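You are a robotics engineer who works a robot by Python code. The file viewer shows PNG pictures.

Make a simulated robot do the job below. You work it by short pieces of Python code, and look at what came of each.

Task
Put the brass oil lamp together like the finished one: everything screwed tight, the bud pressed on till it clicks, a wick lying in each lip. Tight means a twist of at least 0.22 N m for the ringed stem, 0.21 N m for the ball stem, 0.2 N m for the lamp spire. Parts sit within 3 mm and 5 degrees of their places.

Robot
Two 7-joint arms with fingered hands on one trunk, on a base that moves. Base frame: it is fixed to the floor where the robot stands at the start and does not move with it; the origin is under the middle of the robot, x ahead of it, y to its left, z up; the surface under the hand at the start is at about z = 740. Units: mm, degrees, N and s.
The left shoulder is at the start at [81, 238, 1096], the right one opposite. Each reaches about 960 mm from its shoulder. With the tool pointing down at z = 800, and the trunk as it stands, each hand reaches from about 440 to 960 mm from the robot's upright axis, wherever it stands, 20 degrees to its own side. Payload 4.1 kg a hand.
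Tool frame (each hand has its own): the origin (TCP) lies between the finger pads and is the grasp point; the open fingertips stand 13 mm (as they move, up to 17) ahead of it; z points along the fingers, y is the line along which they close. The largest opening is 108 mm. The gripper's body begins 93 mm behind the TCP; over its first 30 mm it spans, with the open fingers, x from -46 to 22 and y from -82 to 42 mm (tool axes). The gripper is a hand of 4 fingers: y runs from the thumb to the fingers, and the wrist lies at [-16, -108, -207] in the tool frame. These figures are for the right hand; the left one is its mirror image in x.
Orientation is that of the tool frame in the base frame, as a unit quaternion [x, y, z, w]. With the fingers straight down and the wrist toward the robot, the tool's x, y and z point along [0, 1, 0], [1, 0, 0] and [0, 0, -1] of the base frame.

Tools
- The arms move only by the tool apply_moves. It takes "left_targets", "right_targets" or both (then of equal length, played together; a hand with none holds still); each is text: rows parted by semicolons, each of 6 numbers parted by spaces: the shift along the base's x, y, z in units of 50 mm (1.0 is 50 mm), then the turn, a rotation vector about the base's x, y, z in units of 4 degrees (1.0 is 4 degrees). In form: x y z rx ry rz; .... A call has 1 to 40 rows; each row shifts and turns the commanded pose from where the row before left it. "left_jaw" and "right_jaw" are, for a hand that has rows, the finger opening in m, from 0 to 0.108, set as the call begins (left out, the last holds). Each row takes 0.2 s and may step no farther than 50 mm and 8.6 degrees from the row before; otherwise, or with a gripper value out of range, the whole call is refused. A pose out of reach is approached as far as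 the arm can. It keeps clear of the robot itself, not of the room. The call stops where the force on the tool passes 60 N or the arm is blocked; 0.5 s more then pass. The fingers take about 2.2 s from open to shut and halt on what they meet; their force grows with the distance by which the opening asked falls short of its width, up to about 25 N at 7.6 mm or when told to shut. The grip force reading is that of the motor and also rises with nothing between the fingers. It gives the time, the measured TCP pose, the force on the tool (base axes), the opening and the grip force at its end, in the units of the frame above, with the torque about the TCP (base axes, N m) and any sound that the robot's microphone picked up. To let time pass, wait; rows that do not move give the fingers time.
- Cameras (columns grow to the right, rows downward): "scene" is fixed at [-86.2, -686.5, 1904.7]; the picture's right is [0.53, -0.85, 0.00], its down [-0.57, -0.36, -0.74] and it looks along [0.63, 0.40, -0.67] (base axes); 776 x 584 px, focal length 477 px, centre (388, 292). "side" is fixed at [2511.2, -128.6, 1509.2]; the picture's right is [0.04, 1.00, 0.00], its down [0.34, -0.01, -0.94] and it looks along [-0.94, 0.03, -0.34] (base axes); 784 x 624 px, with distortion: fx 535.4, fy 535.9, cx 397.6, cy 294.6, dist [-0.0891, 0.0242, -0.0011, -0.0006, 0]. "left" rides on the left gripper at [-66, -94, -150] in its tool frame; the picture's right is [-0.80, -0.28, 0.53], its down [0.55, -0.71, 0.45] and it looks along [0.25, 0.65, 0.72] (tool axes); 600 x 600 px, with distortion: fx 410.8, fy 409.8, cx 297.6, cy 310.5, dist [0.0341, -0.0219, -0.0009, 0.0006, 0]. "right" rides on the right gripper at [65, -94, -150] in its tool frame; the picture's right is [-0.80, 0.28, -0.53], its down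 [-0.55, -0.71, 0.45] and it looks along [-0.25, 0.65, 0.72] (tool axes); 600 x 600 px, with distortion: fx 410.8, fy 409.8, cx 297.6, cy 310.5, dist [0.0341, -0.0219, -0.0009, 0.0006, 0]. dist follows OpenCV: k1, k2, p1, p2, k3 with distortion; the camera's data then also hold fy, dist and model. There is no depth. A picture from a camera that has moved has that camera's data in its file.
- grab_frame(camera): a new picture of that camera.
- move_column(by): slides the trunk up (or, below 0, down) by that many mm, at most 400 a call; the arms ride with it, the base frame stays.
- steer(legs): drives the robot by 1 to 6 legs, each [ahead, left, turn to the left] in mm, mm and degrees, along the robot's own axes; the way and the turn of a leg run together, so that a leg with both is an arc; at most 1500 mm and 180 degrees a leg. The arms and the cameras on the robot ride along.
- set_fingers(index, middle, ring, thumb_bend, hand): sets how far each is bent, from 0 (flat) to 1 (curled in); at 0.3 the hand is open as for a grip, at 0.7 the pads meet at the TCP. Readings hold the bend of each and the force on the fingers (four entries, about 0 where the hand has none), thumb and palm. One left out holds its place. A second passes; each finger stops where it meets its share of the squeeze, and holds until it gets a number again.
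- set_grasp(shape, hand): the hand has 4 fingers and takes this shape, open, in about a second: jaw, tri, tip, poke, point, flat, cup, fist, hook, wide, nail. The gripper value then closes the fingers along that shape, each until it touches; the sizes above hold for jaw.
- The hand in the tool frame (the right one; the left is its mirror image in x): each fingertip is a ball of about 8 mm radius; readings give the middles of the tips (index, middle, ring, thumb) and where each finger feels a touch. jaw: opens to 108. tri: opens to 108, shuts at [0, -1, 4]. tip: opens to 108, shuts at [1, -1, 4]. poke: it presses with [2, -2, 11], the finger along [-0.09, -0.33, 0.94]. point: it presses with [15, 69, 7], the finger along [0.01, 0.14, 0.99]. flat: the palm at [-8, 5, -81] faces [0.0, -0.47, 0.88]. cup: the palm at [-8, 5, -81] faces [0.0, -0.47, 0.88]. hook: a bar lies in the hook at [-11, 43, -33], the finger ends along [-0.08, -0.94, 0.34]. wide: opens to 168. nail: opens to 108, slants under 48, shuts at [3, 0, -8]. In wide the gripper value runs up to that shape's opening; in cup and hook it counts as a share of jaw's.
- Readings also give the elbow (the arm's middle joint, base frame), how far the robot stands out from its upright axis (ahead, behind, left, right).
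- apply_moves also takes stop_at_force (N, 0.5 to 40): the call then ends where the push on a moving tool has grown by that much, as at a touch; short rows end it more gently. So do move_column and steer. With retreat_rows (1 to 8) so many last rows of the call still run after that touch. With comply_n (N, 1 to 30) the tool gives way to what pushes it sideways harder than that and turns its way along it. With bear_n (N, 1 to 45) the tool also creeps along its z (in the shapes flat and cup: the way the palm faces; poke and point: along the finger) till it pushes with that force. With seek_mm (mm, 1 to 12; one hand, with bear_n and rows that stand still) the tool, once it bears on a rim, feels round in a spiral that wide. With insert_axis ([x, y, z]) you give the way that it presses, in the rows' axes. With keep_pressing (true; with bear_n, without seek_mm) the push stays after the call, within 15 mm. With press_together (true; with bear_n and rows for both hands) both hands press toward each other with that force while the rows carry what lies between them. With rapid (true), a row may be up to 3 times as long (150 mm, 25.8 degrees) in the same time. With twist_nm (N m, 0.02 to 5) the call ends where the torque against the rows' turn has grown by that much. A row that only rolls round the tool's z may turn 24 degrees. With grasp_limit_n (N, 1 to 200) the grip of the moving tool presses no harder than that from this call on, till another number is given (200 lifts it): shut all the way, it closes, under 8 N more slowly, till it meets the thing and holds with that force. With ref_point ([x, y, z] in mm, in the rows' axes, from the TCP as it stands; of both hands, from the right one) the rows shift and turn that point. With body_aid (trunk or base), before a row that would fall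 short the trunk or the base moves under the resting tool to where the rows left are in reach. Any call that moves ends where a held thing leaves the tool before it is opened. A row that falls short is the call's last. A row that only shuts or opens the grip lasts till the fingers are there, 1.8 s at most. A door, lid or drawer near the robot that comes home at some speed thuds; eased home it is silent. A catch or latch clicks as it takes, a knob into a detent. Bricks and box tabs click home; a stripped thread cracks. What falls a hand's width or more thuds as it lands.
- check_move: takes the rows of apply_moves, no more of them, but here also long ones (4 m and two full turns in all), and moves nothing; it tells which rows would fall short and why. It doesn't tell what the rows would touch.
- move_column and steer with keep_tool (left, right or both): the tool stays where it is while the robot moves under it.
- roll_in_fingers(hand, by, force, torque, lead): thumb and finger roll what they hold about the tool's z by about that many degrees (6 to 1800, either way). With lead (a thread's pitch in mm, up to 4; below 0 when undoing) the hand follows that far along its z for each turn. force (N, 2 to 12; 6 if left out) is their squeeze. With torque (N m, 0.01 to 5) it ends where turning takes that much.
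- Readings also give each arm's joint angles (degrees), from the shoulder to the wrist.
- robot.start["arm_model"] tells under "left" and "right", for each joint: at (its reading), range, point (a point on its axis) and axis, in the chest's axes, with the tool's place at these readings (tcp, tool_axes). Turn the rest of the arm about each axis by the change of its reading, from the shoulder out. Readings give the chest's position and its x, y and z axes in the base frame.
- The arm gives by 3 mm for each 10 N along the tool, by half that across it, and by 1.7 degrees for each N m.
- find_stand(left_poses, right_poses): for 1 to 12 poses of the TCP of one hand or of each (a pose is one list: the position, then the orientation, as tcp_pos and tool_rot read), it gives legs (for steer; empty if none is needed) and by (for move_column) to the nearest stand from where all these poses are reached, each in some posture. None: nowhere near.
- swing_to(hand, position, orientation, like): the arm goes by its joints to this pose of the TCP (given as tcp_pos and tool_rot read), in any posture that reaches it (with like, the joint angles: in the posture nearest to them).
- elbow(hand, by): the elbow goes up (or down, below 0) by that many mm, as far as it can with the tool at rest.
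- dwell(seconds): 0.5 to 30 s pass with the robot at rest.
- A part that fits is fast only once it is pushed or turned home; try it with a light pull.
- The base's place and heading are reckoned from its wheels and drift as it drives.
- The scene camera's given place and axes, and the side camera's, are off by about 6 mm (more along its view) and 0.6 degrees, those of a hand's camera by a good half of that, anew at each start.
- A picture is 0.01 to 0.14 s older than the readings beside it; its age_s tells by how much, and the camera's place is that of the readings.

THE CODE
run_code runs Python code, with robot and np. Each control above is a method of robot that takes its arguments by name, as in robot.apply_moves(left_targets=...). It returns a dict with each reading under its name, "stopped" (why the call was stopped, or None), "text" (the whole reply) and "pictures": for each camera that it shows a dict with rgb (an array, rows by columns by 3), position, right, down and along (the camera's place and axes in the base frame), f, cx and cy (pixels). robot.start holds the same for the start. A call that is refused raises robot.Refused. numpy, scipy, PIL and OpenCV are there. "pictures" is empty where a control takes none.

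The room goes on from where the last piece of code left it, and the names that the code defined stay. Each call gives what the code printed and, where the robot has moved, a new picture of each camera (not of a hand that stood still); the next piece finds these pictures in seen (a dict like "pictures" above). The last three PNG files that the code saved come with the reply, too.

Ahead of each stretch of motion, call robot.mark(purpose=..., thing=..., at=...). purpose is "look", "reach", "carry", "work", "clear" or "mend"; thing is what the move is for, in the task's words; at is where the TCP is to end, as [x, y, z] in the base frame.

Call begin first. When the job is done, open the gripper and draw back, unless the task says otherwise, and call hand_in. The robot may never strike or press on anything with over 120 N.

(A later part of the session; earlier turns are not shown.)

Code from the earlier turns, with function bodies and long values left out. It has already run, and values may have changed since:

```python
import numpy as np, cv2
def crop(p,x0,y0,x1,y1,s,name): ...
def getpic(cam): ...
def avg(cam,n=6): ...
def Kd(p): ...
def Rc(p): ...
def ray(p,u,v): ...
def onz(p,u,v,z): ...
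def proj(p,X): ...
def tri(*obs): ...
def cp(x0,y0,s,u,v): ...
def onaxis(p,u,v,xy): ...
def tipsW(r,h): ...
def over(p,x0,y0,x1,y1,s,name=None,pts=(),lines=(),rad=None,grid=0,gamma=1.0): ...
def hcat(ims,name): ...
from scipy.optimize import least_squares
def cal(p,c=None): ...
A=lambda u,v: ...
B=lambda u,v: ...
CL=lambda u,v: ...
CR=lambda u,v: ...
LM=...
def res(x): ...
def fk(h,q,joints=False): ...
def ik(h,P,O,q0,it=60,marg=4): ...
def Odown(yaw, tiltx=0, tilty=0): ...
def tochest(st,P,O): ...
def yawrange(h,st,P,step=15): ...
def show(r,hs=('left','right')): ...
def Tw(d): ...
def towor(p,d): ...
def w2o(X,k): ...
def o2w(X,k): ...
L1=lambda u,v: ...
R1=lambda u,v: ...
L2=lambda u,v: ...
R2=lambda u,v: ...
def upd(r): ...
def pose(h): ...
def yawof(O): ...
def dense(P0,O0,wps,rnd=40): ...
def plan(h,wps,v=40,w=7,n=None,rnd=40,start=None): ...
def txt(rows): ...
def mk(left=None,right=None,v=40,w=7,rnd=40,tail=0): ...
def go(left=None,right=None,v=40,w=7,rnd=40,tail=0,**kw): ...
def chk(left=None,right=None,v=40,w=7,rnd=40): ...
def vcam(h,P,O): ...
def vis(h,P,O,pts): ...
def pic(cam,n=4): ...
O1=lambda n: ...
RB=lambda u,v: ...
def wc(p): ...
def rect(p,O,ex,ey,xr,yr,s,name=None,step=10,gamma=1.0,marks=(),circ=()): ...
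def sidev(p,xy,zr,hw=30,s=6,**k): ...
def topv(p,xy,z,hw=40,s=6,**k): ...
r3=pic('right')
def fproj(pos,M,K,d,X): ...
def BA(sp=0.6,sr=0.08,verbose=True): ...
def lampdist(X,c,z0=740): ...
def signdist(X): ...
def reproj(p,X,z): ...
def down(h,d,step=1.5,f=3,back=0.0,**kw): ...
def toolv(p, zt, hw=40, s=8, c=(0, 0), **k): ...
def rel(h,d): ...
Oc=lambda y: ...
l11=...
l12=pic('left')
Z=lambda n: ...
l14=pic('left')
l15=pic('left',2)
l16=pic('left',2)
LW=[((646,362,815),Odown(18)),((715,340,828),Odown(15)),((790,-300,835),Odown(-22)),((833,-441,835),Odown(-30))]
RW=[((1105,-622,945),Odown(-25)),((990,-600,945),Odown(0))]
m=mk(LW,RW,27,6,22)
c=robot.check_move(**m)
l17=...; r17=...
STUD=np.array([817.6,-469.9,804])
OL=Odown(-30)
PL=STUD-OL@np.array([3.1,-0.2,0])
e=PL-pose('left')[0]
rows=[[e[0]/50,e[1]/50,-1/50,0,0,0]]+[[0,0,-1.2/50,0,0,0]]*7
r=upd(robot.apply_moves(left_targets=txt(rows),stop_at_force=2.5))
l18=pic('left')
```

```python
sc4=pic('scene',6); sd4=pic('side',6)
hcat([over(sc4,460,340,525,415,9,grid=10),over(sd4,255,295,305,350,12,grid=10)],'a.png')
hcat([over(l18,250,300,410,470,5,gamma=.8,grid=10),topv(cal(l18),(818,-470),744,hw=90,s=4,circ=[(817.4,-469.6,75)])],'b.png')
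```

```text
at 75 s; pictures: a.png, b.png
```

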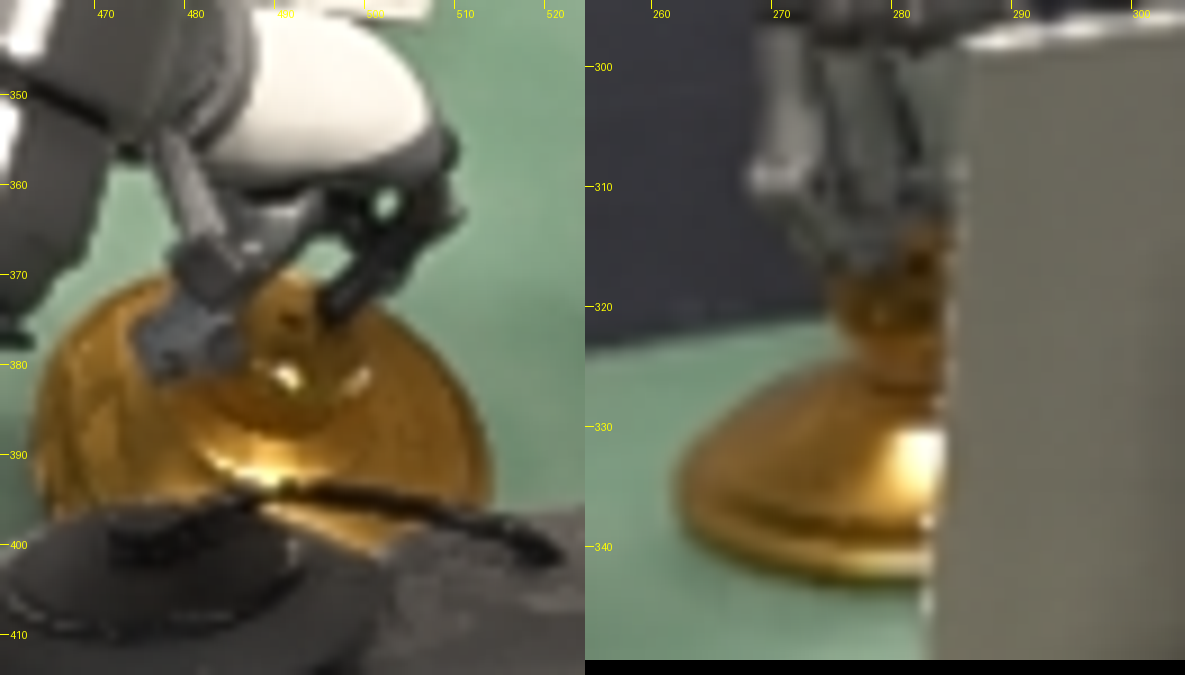

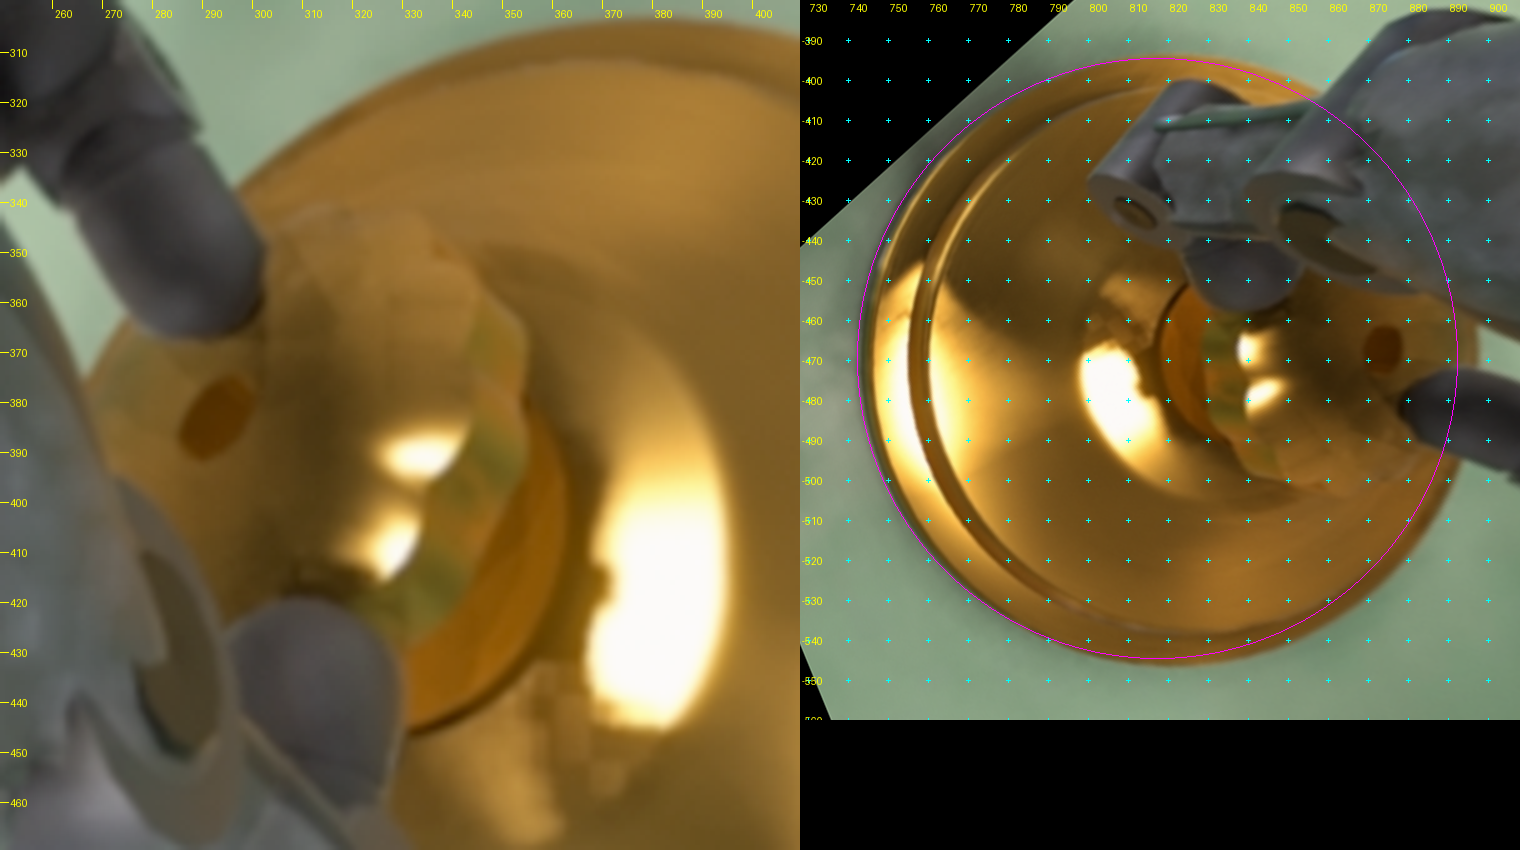

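```python
r=upd(robot.apply_moves(left_targets=Z(6),left_jaw=0.060)); show(r,['left']); print(r['text'][-200:])
l19=pic('left')
hcat([over(l19,250,300,410,470,5,gamma=.8,grid=10),topv(cal(l19),(818,-470),744,hw=90,s=4,circ=[(817.4,-469.6,75)])],'b.png')
```

```text
t 79.8 stopped: None | base [269.3, -371.3, 21.4] chest [275.3, -373.0, 1092.0]
left tcp [815.6, -472.1, 808.2] yaw -30.3 z [0.002, 0.001, -1.0] F [0.7, -0.1, -0.4] T [0.01, -0.01, -0.01] gap 59.7 grip 0.1 nail
   ff [0.0, 0.1, 0.0, 0.0, 0.0, 0.1] tips [[-0.2, 37.2, -2.5], [9.7, -4.6, -50.8], [26.7, -7.0, -60.0], [3.3, -37.6, -3.3]] q [67.0, 0.0, -72.0, 99.7, 34.1, -78.8, 55.5] elb [613.9, -89.8, 937.2]
   extra {'left_mean force': [-1.07, 0.71, 0.12], 'right_mean force': [-0.12, 0.13, -4.84], 'right_touch': [[-0.2, 11.3, 3.6], None, None, [-0.2, -16.1, 1.9]], "left joints allow a turn about the tool's z of": [120.0, -50.0]}
ading: [269.3, -371.3, 21.4]
stands out: [633.0, 289.0, 312.0, 677.0]
chest position: [275.3, -373.0, 1092.0]
chest axes: [[0.9316, 0.3636, -0.0041], [-0.3636, 0.9316, 0.0031], [0.0049, -0.0014, 1.0]]
at 80 s; pictures: scene, left, side, b.png
```

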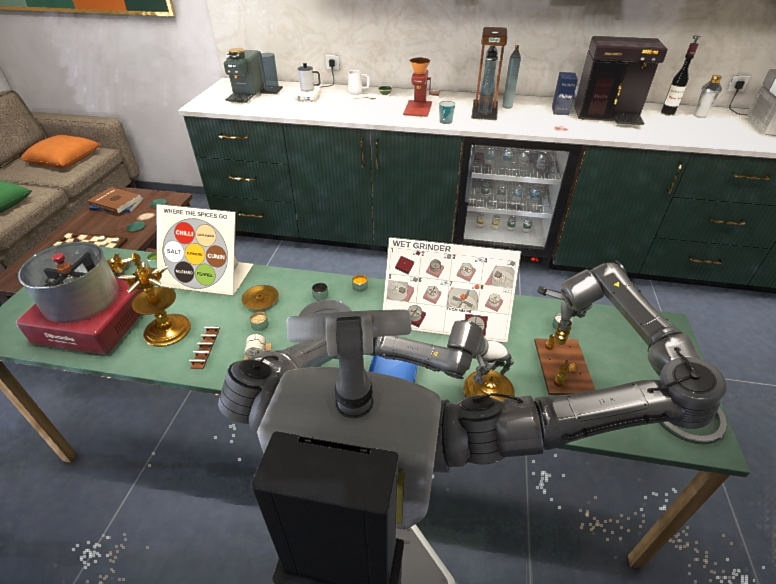

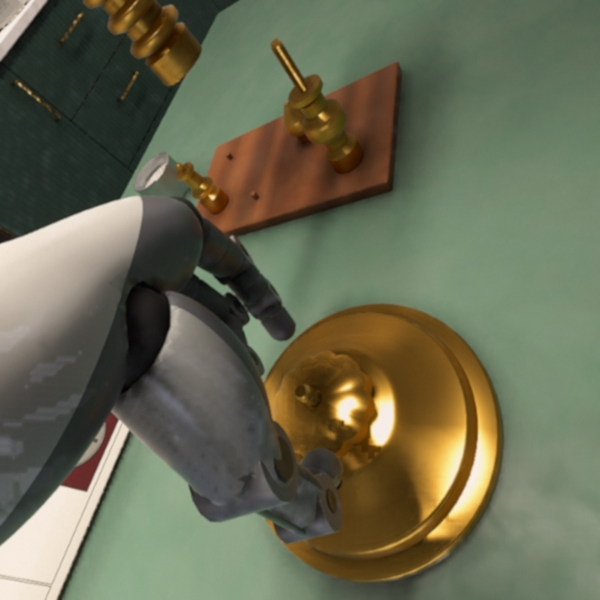

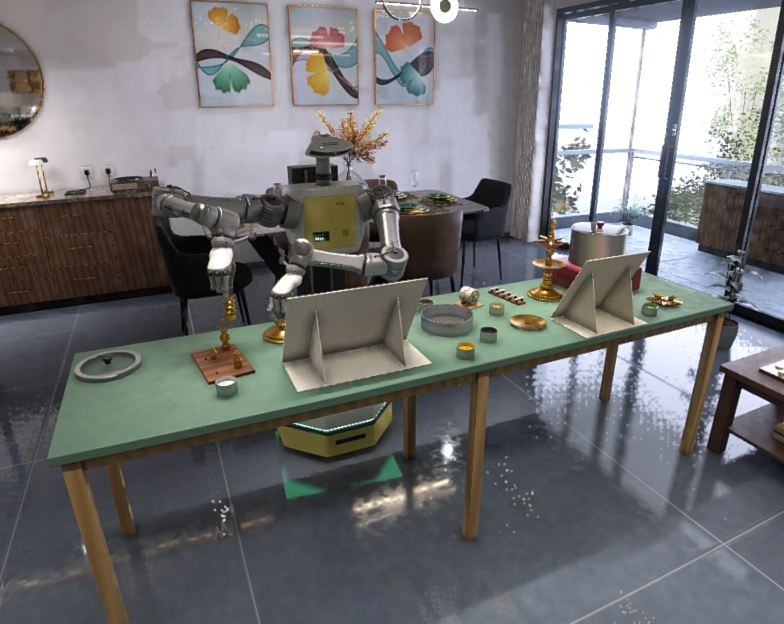

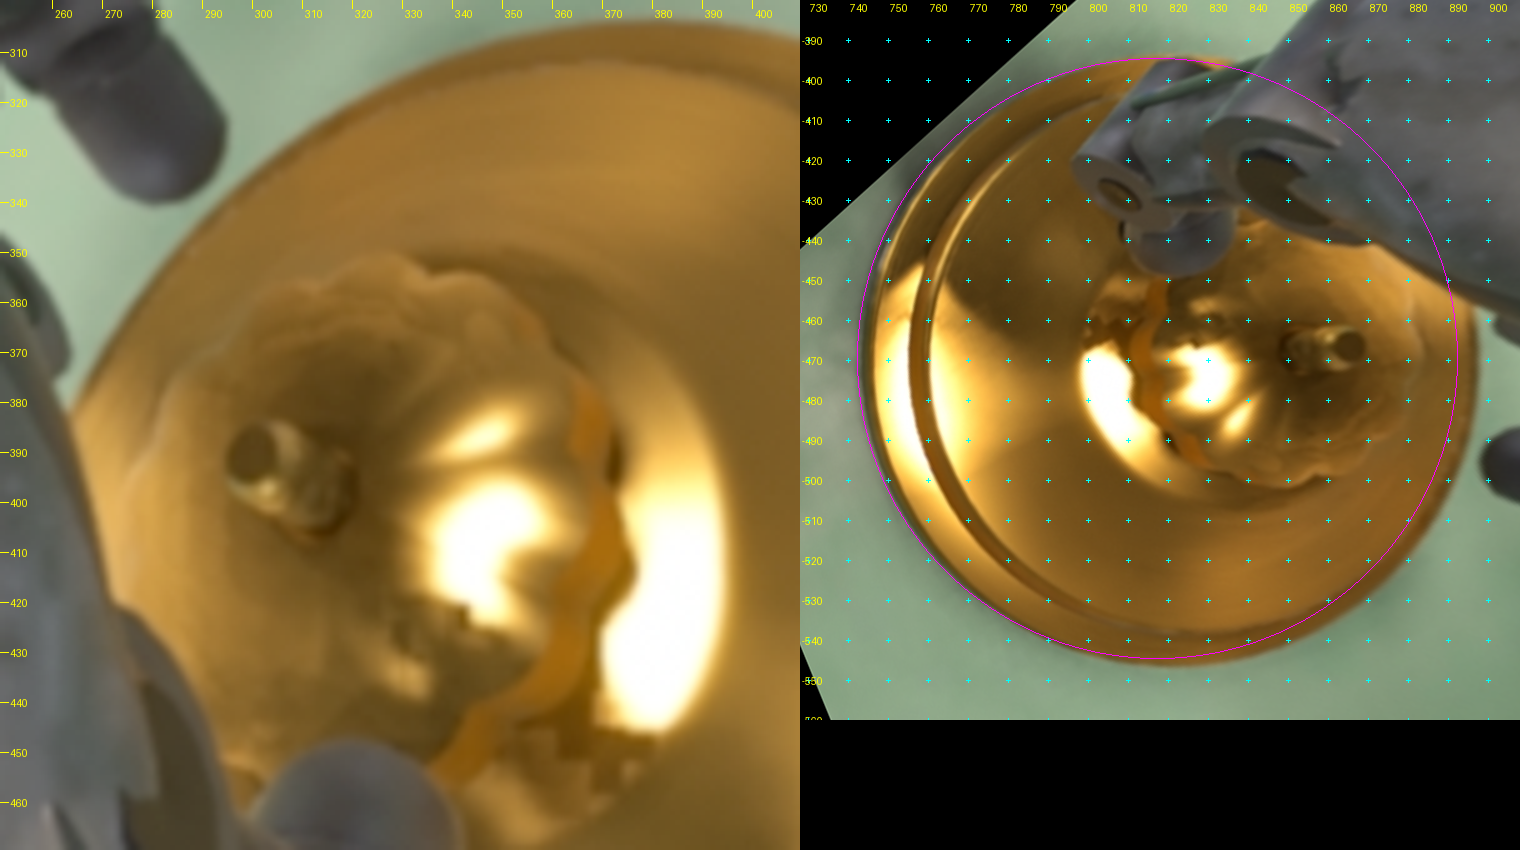

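```python
print('stud',onz(cal(l19),300.3,391.3,804),onz(cal(l19),300.3,391.3,803))
r19=pic('right')
hcat([over(cal(l19),70,0,220,100,5,grid=10),over(cal(r19),190,350,350,490,4.5,grid=10,gamma=.8)],'a.png')
hcat([over(cal(l17),215,25,460,250,3.3,grid=20,pts=[O1(n) for n in('balltop','spiretop','peg','bc1','bc2','bc3')]),over(cal(r17),120,310,320,600,3.3,grid=20,pts=[O1(n) for n in('balltop','spiretop','peg','bc1','bc2','bc3')])],'b.png')
```

```text
stud [ 819.  -470.3  804. ] [ 819.8 -470.2  803. ]
at 80 s; pictures: a.png, b.png
```

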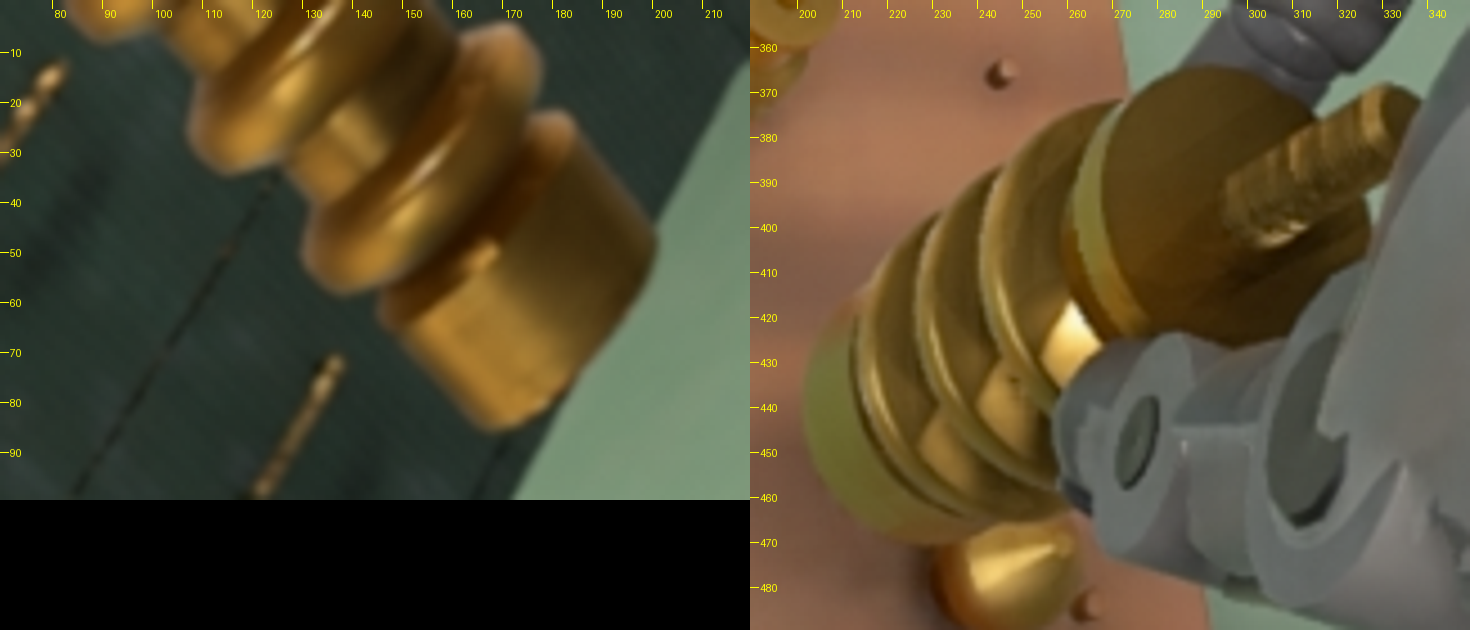

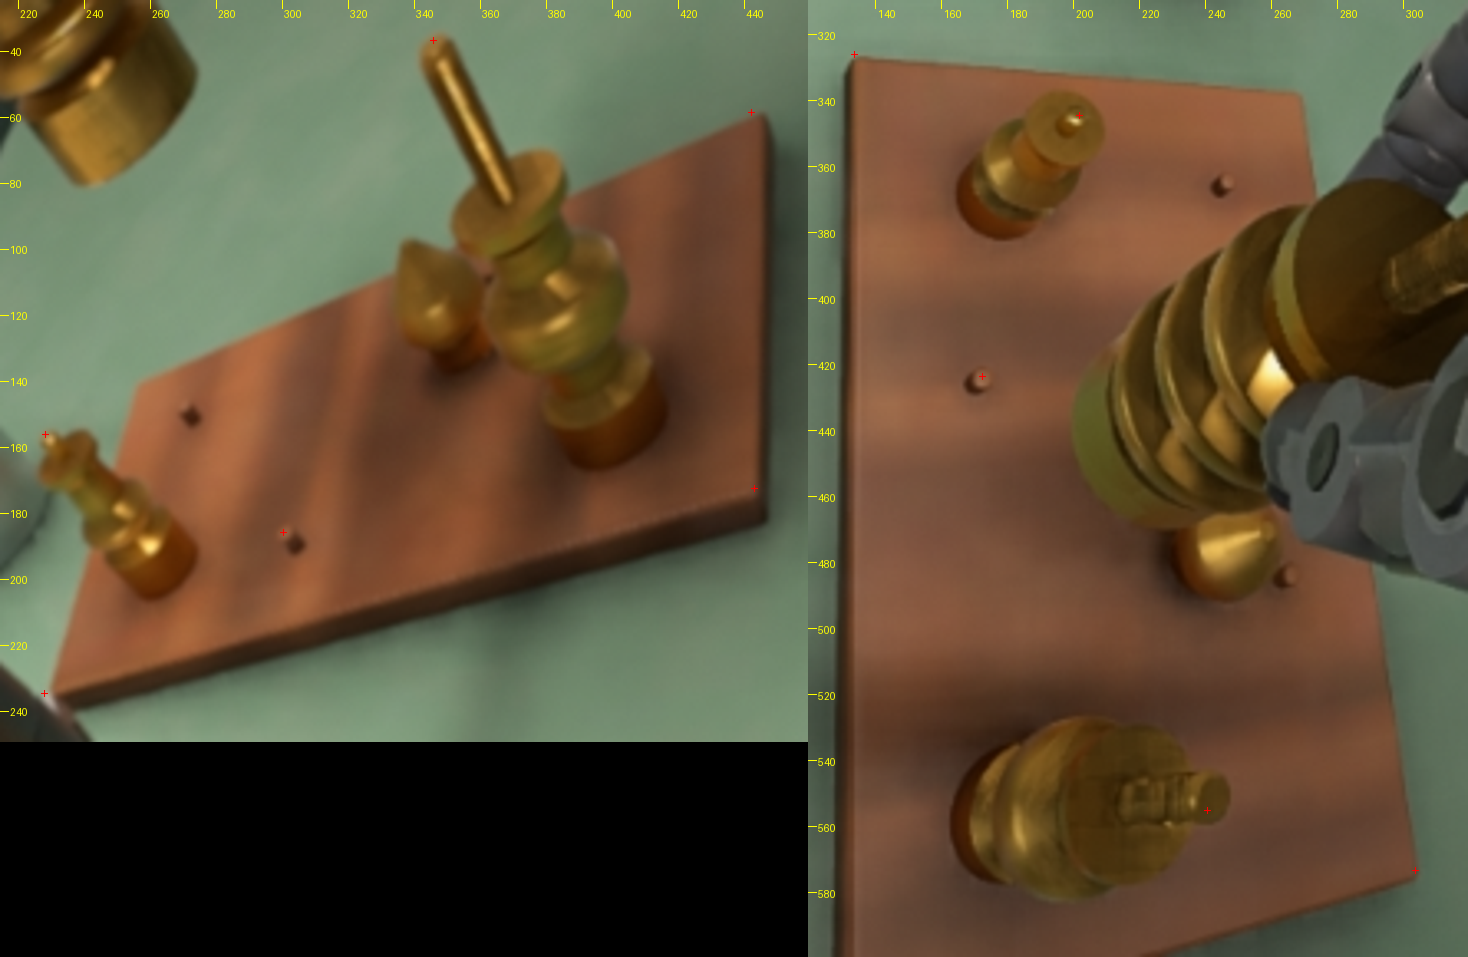

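```python
a_=lambda u,v:(l17,*cp(215,25,3.3,u,v)); b_=lambda u,v:(r17,*cp(120,310,3.3,u-808,v))
s17=proj(cal(l17),(817.3,-469.7,804))[0]
LM['balltop']+=[a_(437,44),b_(1213,797)]; LM['spiretop']+=[a_(48,437),b_(1074,119)]; LM['peg']+=[a_(292,539),b_(982,380)]
LM['bc1']+=[a_(52,697),b_(853,57)]; LM['bc2']+=[a_(766,490)]; LM['bc3']+=[a_(765,113),b_(1418,875)]
LM['bc4']=[a_(138,385),b_(1300,93),(r3,215.5,383)]; LM['peg2']=[a_(189,412),b_(1226,183)]; LM['budtop']=[a_(408,243),b_(1268,524)]
LM['studtop']+=[(l17,*s17)]
LM['dishhole']+=[(l11,485.5,331),(l12,264.7,252.3)]
W=BA()
for n in ['ringtop','spiretop','studtop','balltop','budtop','peg','peg2','bc1','bc2','bc3','bc4','s2corner','dishhole','w0a','w0b','rackc','mdish']: print(n,'odo',O1(n),[ (p['cam'][0:2],np.round(proj(wc(p),W[n])[0]-[u,v],1).tolist()) for p,u,v in LM[n] if p['cam'] in('left','right')])
print('stud now',onz(cal(l19),300.3,391.3,O1('studtop')[2]))
```

```text
cost 42.50657007714119 n 165
scene [-0.05, -2.59, 8.93, 0.61, -0.33, -0.1]
side [-1.58, 3.11, 2.59, -0.16, -0.02, -0.05]
left [-0.69, 1.08, -1.28, -0.34, -0.23, -0.06]
right [0.03, -1.69, -0.1, 0.06, 0.25, 0.56]
stand 1 [-0.58, 8.88, 0.5]
left [458.0, 324.0, 1144.0] [0.15, -0.06, 0.24, -0.0, -0.04, -0.01]
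right [461.0, -26.0, 1127.0] [-0.1, 0.12, -0.08, 0.02, 0.01, 0.03]
left [580.0, 97.0, 1145.0] [-0.34, 0.03, -0.12, 0.0, 0.07, 0.03]
right [709.0, -226.0, 1128.0] [0.2, -0.23, -0.2, -0.02, -0.01, -0.03]
left [672.0, 251.0, 1083.0] [0.49, -0.28, -0.27, -0.07, -0.04, -0.05]
left [720.0, 249.0, 1033.0] [-0.27, 0.15, 0.04, 0.01, 0.02, 0.01]
left [575.0, 263.0, 929.0] [-0.04, 0.16, 0.07, 0.01, -0.0, 0.01]
left [702.0, 434.0, 944.0] [-0.04, 0.11, 0.03, 0.01, 0.0, 0.0]
right [771.0, -378.0, 1060.0] [0.23, 0.01, 0.09, 0.0, -0.02, 0.01]
right [1049.0, -525.0, 1022.0] [-0.49, 0.28, -0.19, 0.01, 0.03, -0.02]
left [719.0, -449.0, 986.0] [0.26, -0.03, 0.08, -0.02, -0.04, 0.02]
right [899.0, -534.0, 1096.0] [-0.01, -0.22, 0.25, -0.01, -0.01, -0.03]
ringtop odo [1108.4 -625.   851.3] [('ri', [0.3, -0.2]), ('ri', [-0.8, 1.3])]
spiretop odo [1071.6 -570.5  806.8] [('ri', [0.4, 0.2]), ('ri', [0.7, -0.6]), ('ri', [-1.3, 1.8]), ('le', [0.5, -0.2]), ('ri', [1.0, -0.4])]
studtop odo [ 817.8 -469.8  804.2] [('ri', [0.0, -0.9]), ('le', [-0.5, -0.5])]
balltop odo [ 944.5 -639.8  854.3] [('le', [-0.8, -0.3]), ('ri', [0.6, 0.3])]
budtop odo [1013.8 -661.5  786.3] [('le', [-1.2, 0.1]), ('ri', [0.9, 0.6])]
peg odo [1024.9 -588.2  753.6] [('ri', [-0.1, -0.2]), ('ri', [-0.2, 0.5]), ('le', [-0.6, -1.1]), ('ri', [0.4, -0.3])]
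peg2 odo [1110.2 -625.8  753. ] [('le', [-0.4, -0.4]), ('ri', [0.4, -0.1])]
bc1 odo [1087.7 -517.9  747.6] [('ri', [0.5, 0.2]), ('ri', [-0.2, -0.0]), ('le', [-0.7, -0.4]), ('ri', [0.6, 0.1])]
bc2 odo [ 895.8 -627.6  749. ] [('le', [-0.7, -0.4])]
bc3 odo [ 967.1 -747.   748.1] [('le', [-0.9, -0.4]), ('ri', [0.3, 0.2])]
bc4 odo [1155.8 -637.5  748.9] [('le', [-0.4, -0.4]), ('ri', [0.2, 0.0]), ('ri', [-0.4, 0.9])]
s2corner odo [718.4 489.5 743.9] [('le', [-0.1, -0.5]), ('le', [1.7, 0.2]), ('le', [-0.4, -0.3])]
dishhole odo [759.9 393.8 756.1] [('le', [-0.6, -0.3]), ('le', [2.4, 0.6]), ('le', [-0.9, 0.3]), ('le', [-0.5, 0.1])]
w0a odo [566.4 392.6 761.9] [('le', [0.6, -0.5]), ('le', [-0.2, 1.2]), ('le', [1.5, -0.1])]
w0b odo [540.7 436.  761. ] [('le', [-0.4, -0.6]), ('le', [-0.2, 1.2]), ('le', [1.4, 0.4])]
rackc odo [558.9 439.4 748.2] [('le', [1.1, 0.5]), ('le', [0.0, 1.0]), ('le', [-0.5, -0.5])]
mdish odo [473.9 548.2 880.2] []
stud now [ 818.9 -470.3  804.2]
at 80 s; pictures: none, as the robot has not moved
```

```python
def prof(pts): 
    pts=np.array(pts,float); h=np.unique(np.concatenate([np.arange(pts[0,0],pts[-1,0],0.25),pts[:,0]])); return h,np.interp(h,pts[:,0],pts[:,1])
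RING=prof([(0,16.5),(16,16.5),(19,12),(21,13),(23,17),(26,18.5),(29,17),(31,13),(32,12),(36,12),(37,13),(39,17),(42,18.5),(45,17),(47,13),(48,12),(52,12),(53,13),(55,17),(58,18.5),(61,17),(63,13),(64,12),(68,12),(70,16),(76,16),(76.01,3.75),(102.5,3.75),(103.5,3)])
def frame(ax):
    ax=np.array(ax,float);ax/=np.linalg.norm(ax); e1=np.cross([0,1,0],ax);e1/=np.linalg.norm(e1); return np.array([e1,np.cross(ax,e1),ax])
def sild(p,u,v,B,ax,PF):
    o,d=ray(p,u,v); F=frame(ax); o=F@(o-B); d=F@d
    an=np.linspace(0,2*np.pi,72,endpoint=False); h,rr=PF
    # signed miss distance, measured across the ray
    e1=np.cross(d,[0,0,1]); e1/=np.linalg.norm(e1); e2=np.cross(d,e1)
    c=np.stack([np.zeros_like(h),np.zeros_like(h),h],1)-o; a=c@e1; b=c@e2; k=abs(d[2])
    sup=-(np.outer(a,np.cos(an))+np.outer(b,np.sin(an)))-rr[:,None]*np.sqrt(np.cos(an)**2+(k*np.sin(an))**2)
    return sup.max(1).min()
def fitrev(obs,B0,ax0,PF,extra=None,fixtilt=False):
    def res(x):
        ax=np.array([x[3]/100,x[4]/100,1]); r=[sild(p,u,v,x[:3],ax,PF) for p,u,v in obs]
        if fixtilt: r+=[x[3]*10,x[4]*10]
        if extra: r+=list(extra(x[:3],ax/np.linalg.norm(ax)))
        return np.array(r)
    so=least_squares(res,[*B0,ax0[0]*100,ax0[1]*100],loss='soft_l1',f_scale=0.4,diff_step=None); x=so.x; ax=np.array([x[3]/100,x[4]/100,1]); print('res',so.fun); return x[:3],ax/np.linalg.norm(ax)
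def circs(B,ax,hr,n=60):
    F=frame(ax); an=np.linspace(0,2*np.pi,n); return [np.array(B)+F[2]*h+r_*(np.outer(np.cos(an),F[0])+np.outer(np.sin(an),F[1])) for h,r_ in hr]
cl,cr=cal(l19),cal(r19)
oL=[(cl,*cp(70,0,5,u,v)) for u,v in [(188,130),(232,175),(302,250),(343,294),(400,351),(440,393),(492,433),(560,397),(610,330),(650,275),(658,243),(620,188),(590,146),(543,72),(505,23)]]
oR=[(cr,*cp(190,350,4.5,u-750,v)) for u,v in [(1212,66),(1270,76),(1150,83),(1370,225),(803,400),(815,345),(820,478),(870,527),(930,544),(1050,128),(1395,83)]]
P,O=r19['tcp']
for ob in (oL+oR,oR):
    B,ax=fitrev(ob,P+[0,0,-74],(0,0,1),RING,extra=(None if len(ob)>15 else lambda B,ax:[(B+ax*70-P)[2]+3.0]))
    print('bottom tool',O.T@(B-P),'grip tool',O.T@(B+ax*70-P),'axis tool',np.round(O.T@ax,3).tolist(),'axis world',np.round(ax,3).tolist())
    if len(ob)>15: B2,ax2=B,ax
cs=circs(B2,ax2,[(0,16.5),(26,18.5),(58,18.5),(76,16),(103.5,3.2)])
hcat([over(cl,70,0,220,100,5,lines=cs),over(cr,190,350,350,490,4.5,lines=cs,gamma=.8)],'a.png')
```

```text
res [-0.4  1.3 -0.4  1.1  0.6  0.5 -0.5 -0.5 -1.5 -0.9 -0.3  0.3  0.6  1.8  0.3 -0.2  0.3 -0.2 -0.5 -0.   0.2  0.1 -0.1 -0.1 -0.2  0.1]
bottom tool [-1.  -4.4 70.7] grip tool [ 0.4 -4.4  0.7] axis tool [0.02, 0.0, -1.0] axis world [0.005, 0.016, 1.0]
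res [-0.1  0.4 -0.1 -0.3 -0.1  0.1  0.1 -0.1  0.  -0.1 -0.  -0. ]
bottom tool [-1.4 -3.6 73. ] grip tool [-0.5 -2.8  3. ] axis tool [0.012, 0.012, -1.0] axis world [0.016, 0.008, 1.0]
at 80 s; pictures: a.png
```

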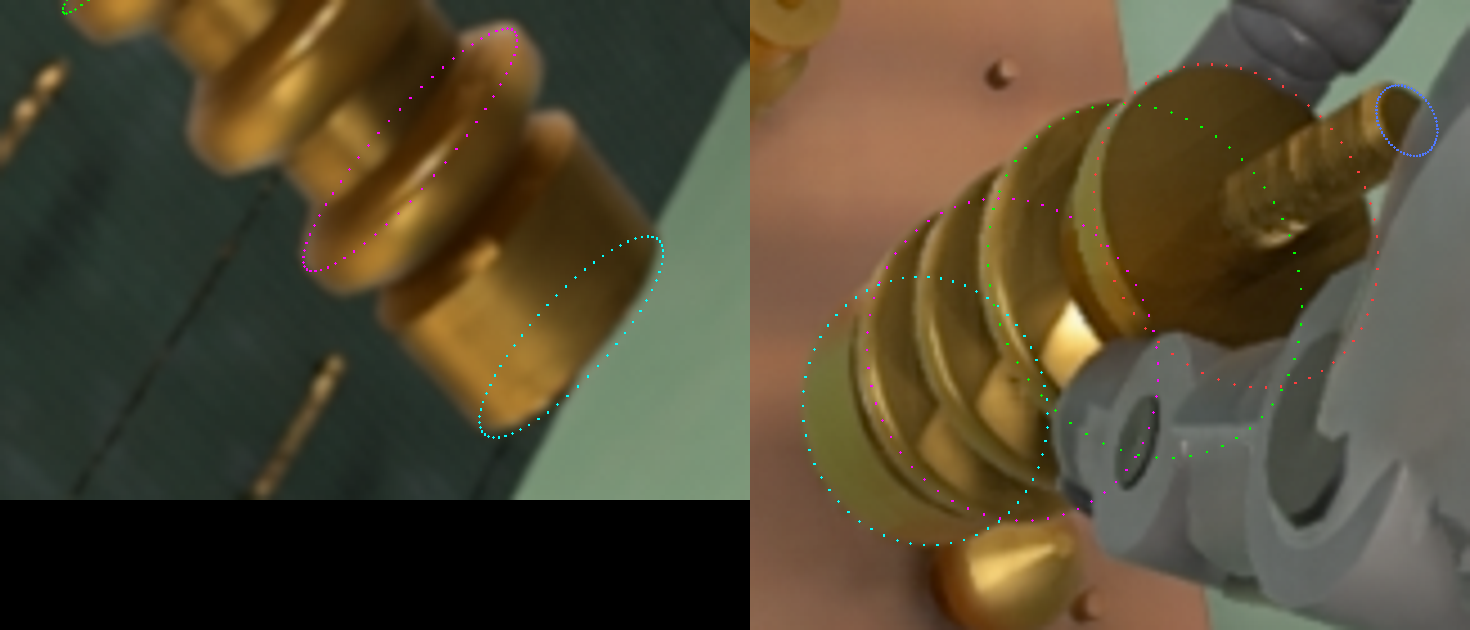

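```python
STUD=np.array([818.8,-470.3,804.2]); OR_=Odown(-10); BT=np.array([-1.2,-4,72])
PR=STUD+[0,0,7]-OR_@BT
PL,OL=pose('left')
LW=[(PL+[0,0,32],OL),((805,-330,840),Odown(-48)),((805,-262,815),Odown(-60))]
RW=[((985,-596,944),Odown(0)),(PR+[25,-20,28],OR_),(PR,OR_)]
vis('left',*LW[-1],{'stud':STUD,'top':STUD+[0,0,100]})
robot.mark(purpose='clear',thing='lamp collar',at=[805,-262,815])
c=robot.check_move(**mk(LW,RW,30,6,20)); print(c['text'][:200])
r=go(LW,v=42,w=7,rnd=20)
robot.mark(purpose='carry',thing='ringed stem',at=list(map(float,PR)))
r=go(right=RW[1:],v=32,w=6,rnd=20)
l20=pic('left'); r20=pic('right')
P,O=pose('right'); B=P+O@BT
cs=circs(B,-O[:,2],[(0,16.5),(76,16)])+circs(STUD,(0,0,1),[(0,3.2),(-13.5,4.3)],20)
q=proj(cal(l20),STUD)[0].astype(int)
hcat([over(cal(l20),q[0]-90,q[1]-110,q[0]+60,q[1]+60,5,lines=cs,grid=10),over(cal(r20),150,350,350,520,4,lines=cs,gamma=.8,grid=10)],'a.png')
```

```text
left (805, -262, 815) -60 stud(336,110) m110 d327 | top(249,-38) m-38 d291
every row is in reach
left fingertips at the last pose, as now bent (base frame): [[825.0, -294.0, 816.0], [813.0, -254.0, 865.0], [825.0, -242.0, 874.0], [790.0, -228.0, 817.0]]
right fingertips at t
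t 81.8 stopped: None | base [269.3, -371.3, 21.4] chest [276.3, -372.3, 1091.5]
left tcp [806.6, -264.4, 815.0] yaw -59.9 z [0.001, -0.002, -1.0] F [-0.2, 1.1, -0.1] T [0.0, 0.03, -0.01] gap 59.7 grip 0.0 nail
   ff [0.0, 0.0, 0.0, 0.1, 0.0, 0.0] tips [[-0.6, 38.2, -2.2], [9.7, -4.6, -50.8], [26.7, -7.0, -60.0], [3.3, -37.6, -3.3]] q [62.5, 30.3, -62.4, 113.5, 66.0, -64.0, 8.6] elb [553.9, 102.7, 964.0]
   extra {'right_touch': [[0.7, 12.2, 3.8], None, None, [0.3, -16.6, 1.9]], "left joints allow a turn about the tool's z of": [180.0, -150.0]}
t 84.0 stopped: None | base [269.3, -371.3, 21.4] chest [277.3, -370.5, 1091.1]
right tcp [821.5, -471.2, 883.7] yaw -9.8 z [0.0, 0.0, -1.0] F [0.4, -0.3, -4.1] T [0.0, 0.0, 0.0] gap 20.0 grip 14.2 tip
   ff [13.5, 0.1, 0.1, 0.1, 13.2, 0.0] tips [[0.7, 15.9, 5.1], [-9.5, -3.0, -64.5], [-28.4, -5.5, -71.2], [-1.2, -21.9, 2.6]] q [65.5, 79.3, -57.7, 135.6, -121.5, 96.4, -79.7] elb [740.2, -799.0, 1130.6]
   extra {'right_touch': [[0.8, 12.2, 4.8], None, None, [-0.9, -15.4, 1.7]], "right joints allow a turn about the tool's z of": [280.0, -60.0]}
at 84 s; pictures: scene, right, left, side, a.png
```

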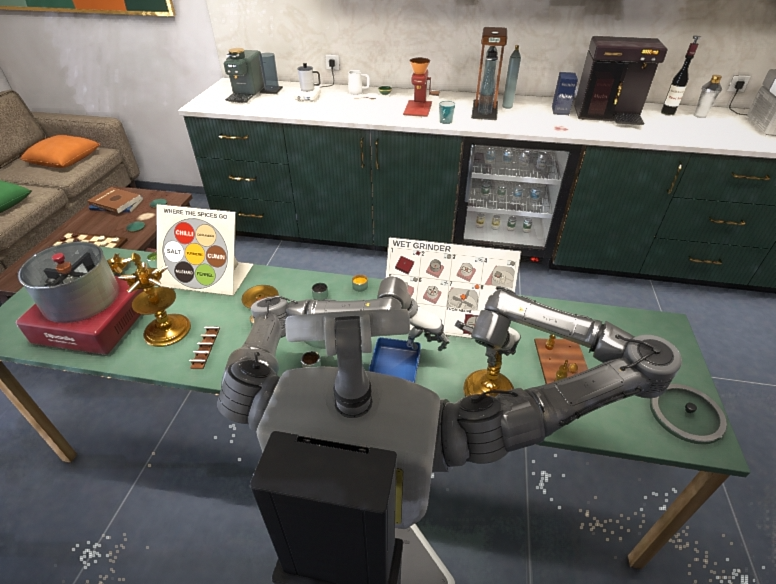

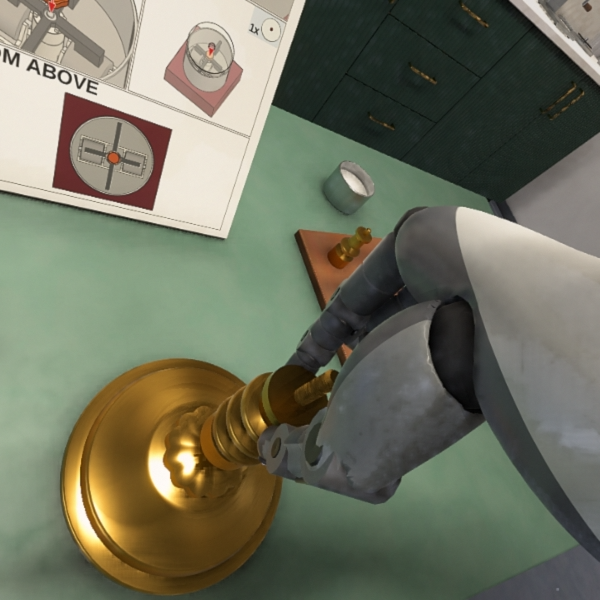

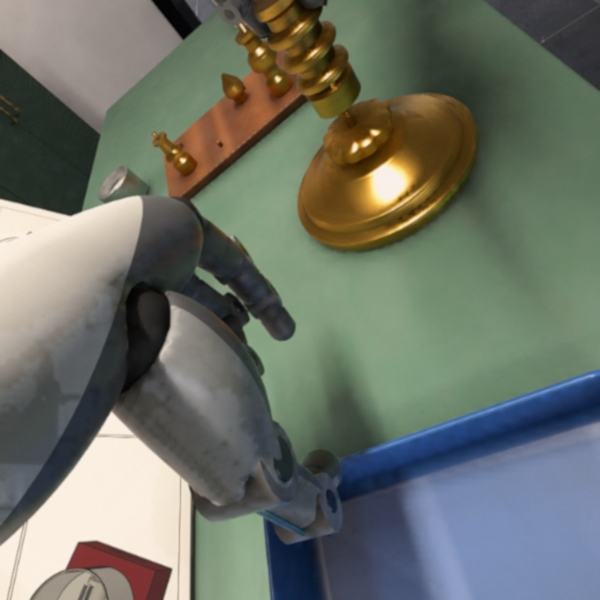

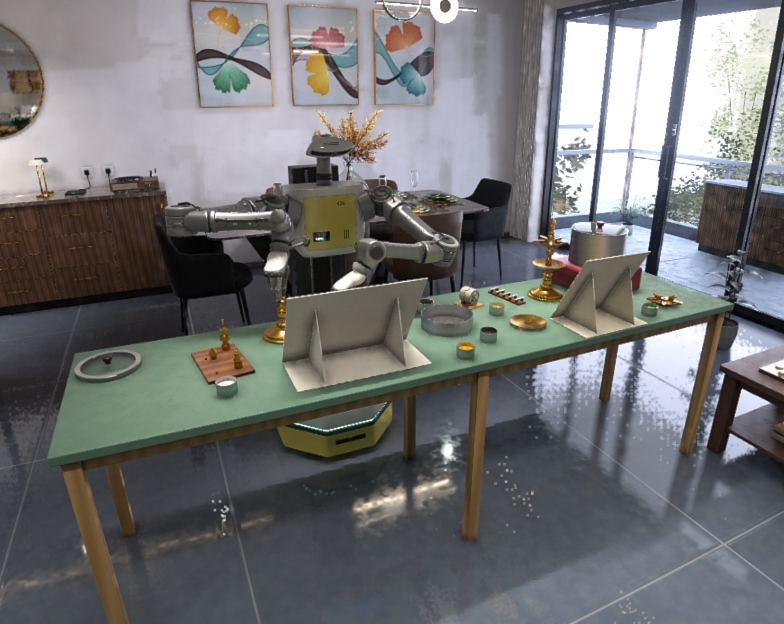

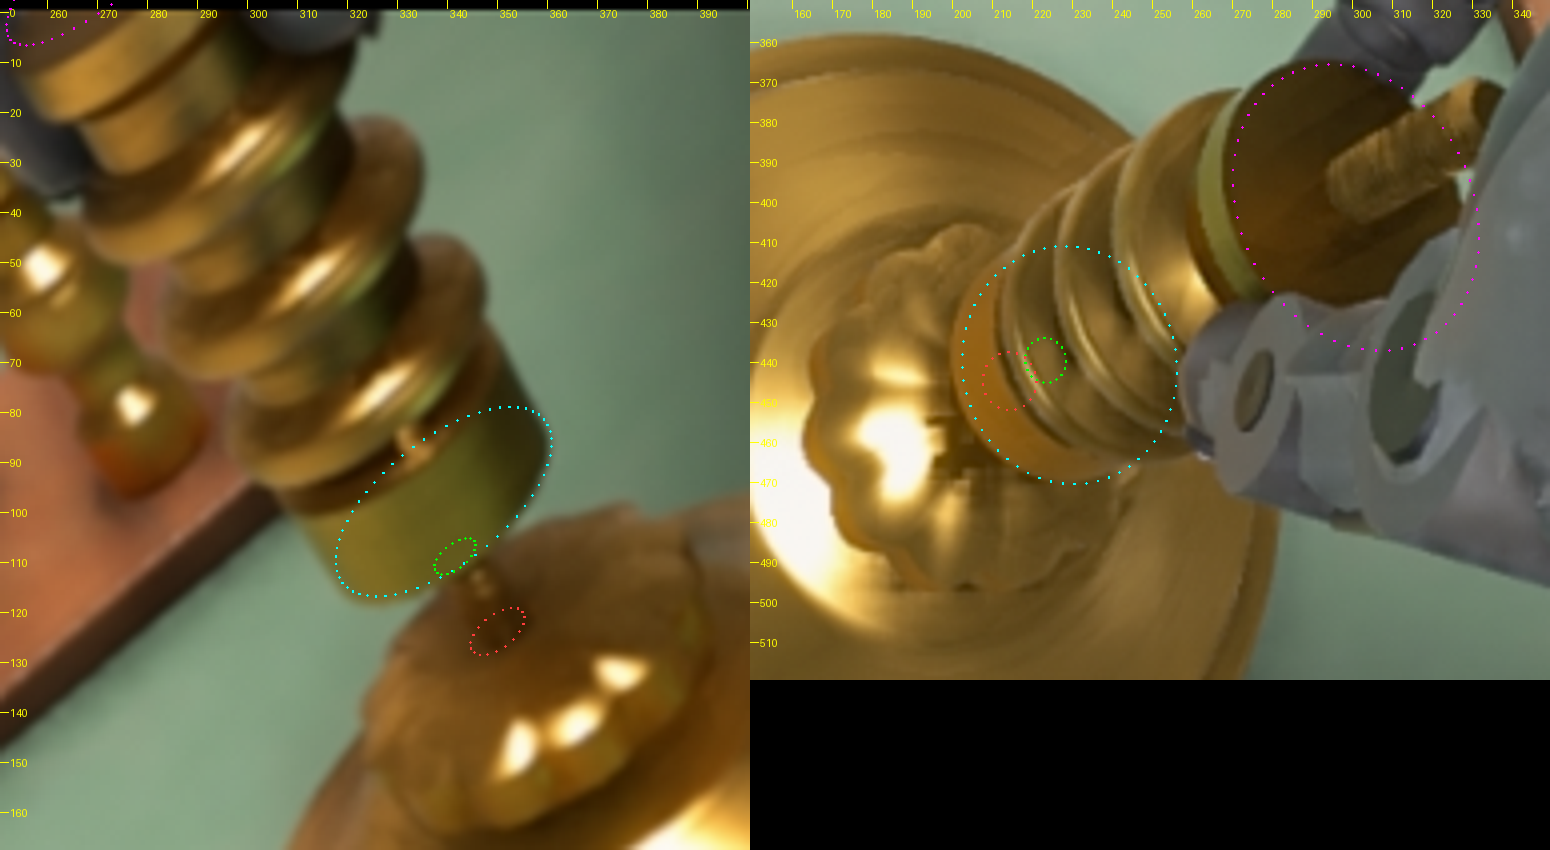

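```python
def vdir(p,xy):
    d=np.array(xy[:2],float)-p['position'][:2]; d/=np.linalg.norm(d); return np.array([d[1],-d[0]])
print('right-dirs',vdir(cal(l20),STUD).round(2).tolist(),vdir(cal(r20),STUD).round(2).tolist())
hcat([sidev(cal(l20),STUD,(755,880),hw=35,s=8,step=5,gamma=.8),sidev(cal(r20),STUD,(720,900),hw=45,s=6,gamma=.8),topv(cal(r20),STUD,744,hw=82,s=3,circ=[(818.8,-470.3,75)])],'a.png')
```

```text
right-dirs [-0.91, -0.41] [-0.72, -0.7]
at 84 s; pictures: a.png
```

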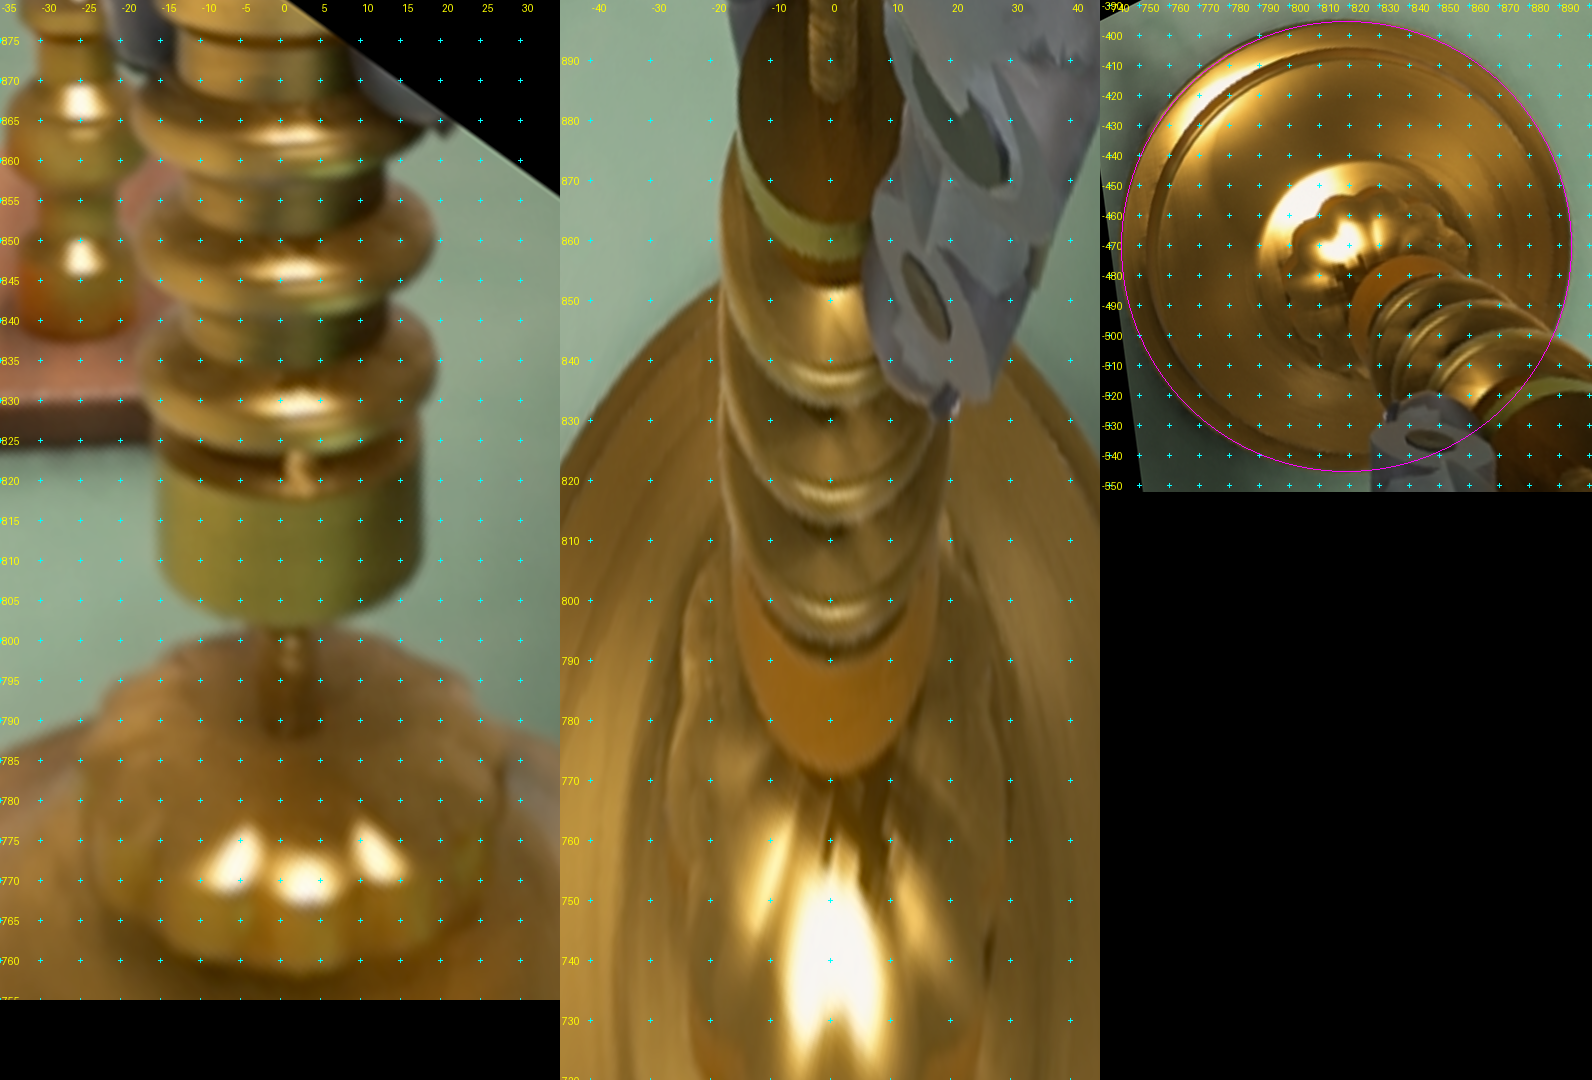

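```python
r=down('right',16,1.0,3.0)
print('bottom z',(pose('right')[0]+pose('right')[1]@BT))
l21=pic('left'); r21=pic('right')
hcat([sidev(cal(l21),STUD,(755,880),hw=35,s=8,step=5,gamma=.8),sidev(cal(r21),STUD,(720,900),hw=45,s=5.5,gamma=.8)],'a.png')
```

```text
t 87.7 stopped: stopped in row 16 (right hand): the force on the tool changed by as much as was asked; the commanded pose now lies on the row's line, as far along as the tool got | base [269.3, -371.3, 21.4] chest [275.3, -371.3, 1089.7]
right tcp [820.6, -471.5, 868.4] yaw -9.8 z [-0.002, -0.001, -1.0] F [-4.0, -0.6, -4.9] T [0.0, -0.05, 0.01] gap 19.9 grip 14.5 tip
   ff [11.8, 0.0, 0.0, 0.0, 14.9, 0.1] tips [[0.0, 15.2, 4.5], [-9.5, -3.0, -64.5], [-28.4, -5.5, -71.2], [-1.2, -23.1, 3.5]] q [64.1, 78.3, -58.8, 135.3, -123.6, 95.8, -79.2] elb [743.4, -794.8, 1124.5]
   extra {'right_touch': [[0.1, 11.3, 4.5], None, None, [-0.8, -17.7, 1.3]], "right joints allow a turn about the tool's z of": [280.0, -60.0], 'stopped in row 16 (right hand)': "the force on the tool changed by as much as was asked; the commanded pose now lies on the row's line, as far along as the tool got"}
bottom z [ 816.3 -472.1  796.4]
at 88 s; pictures: scene, right, side, a.png
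```

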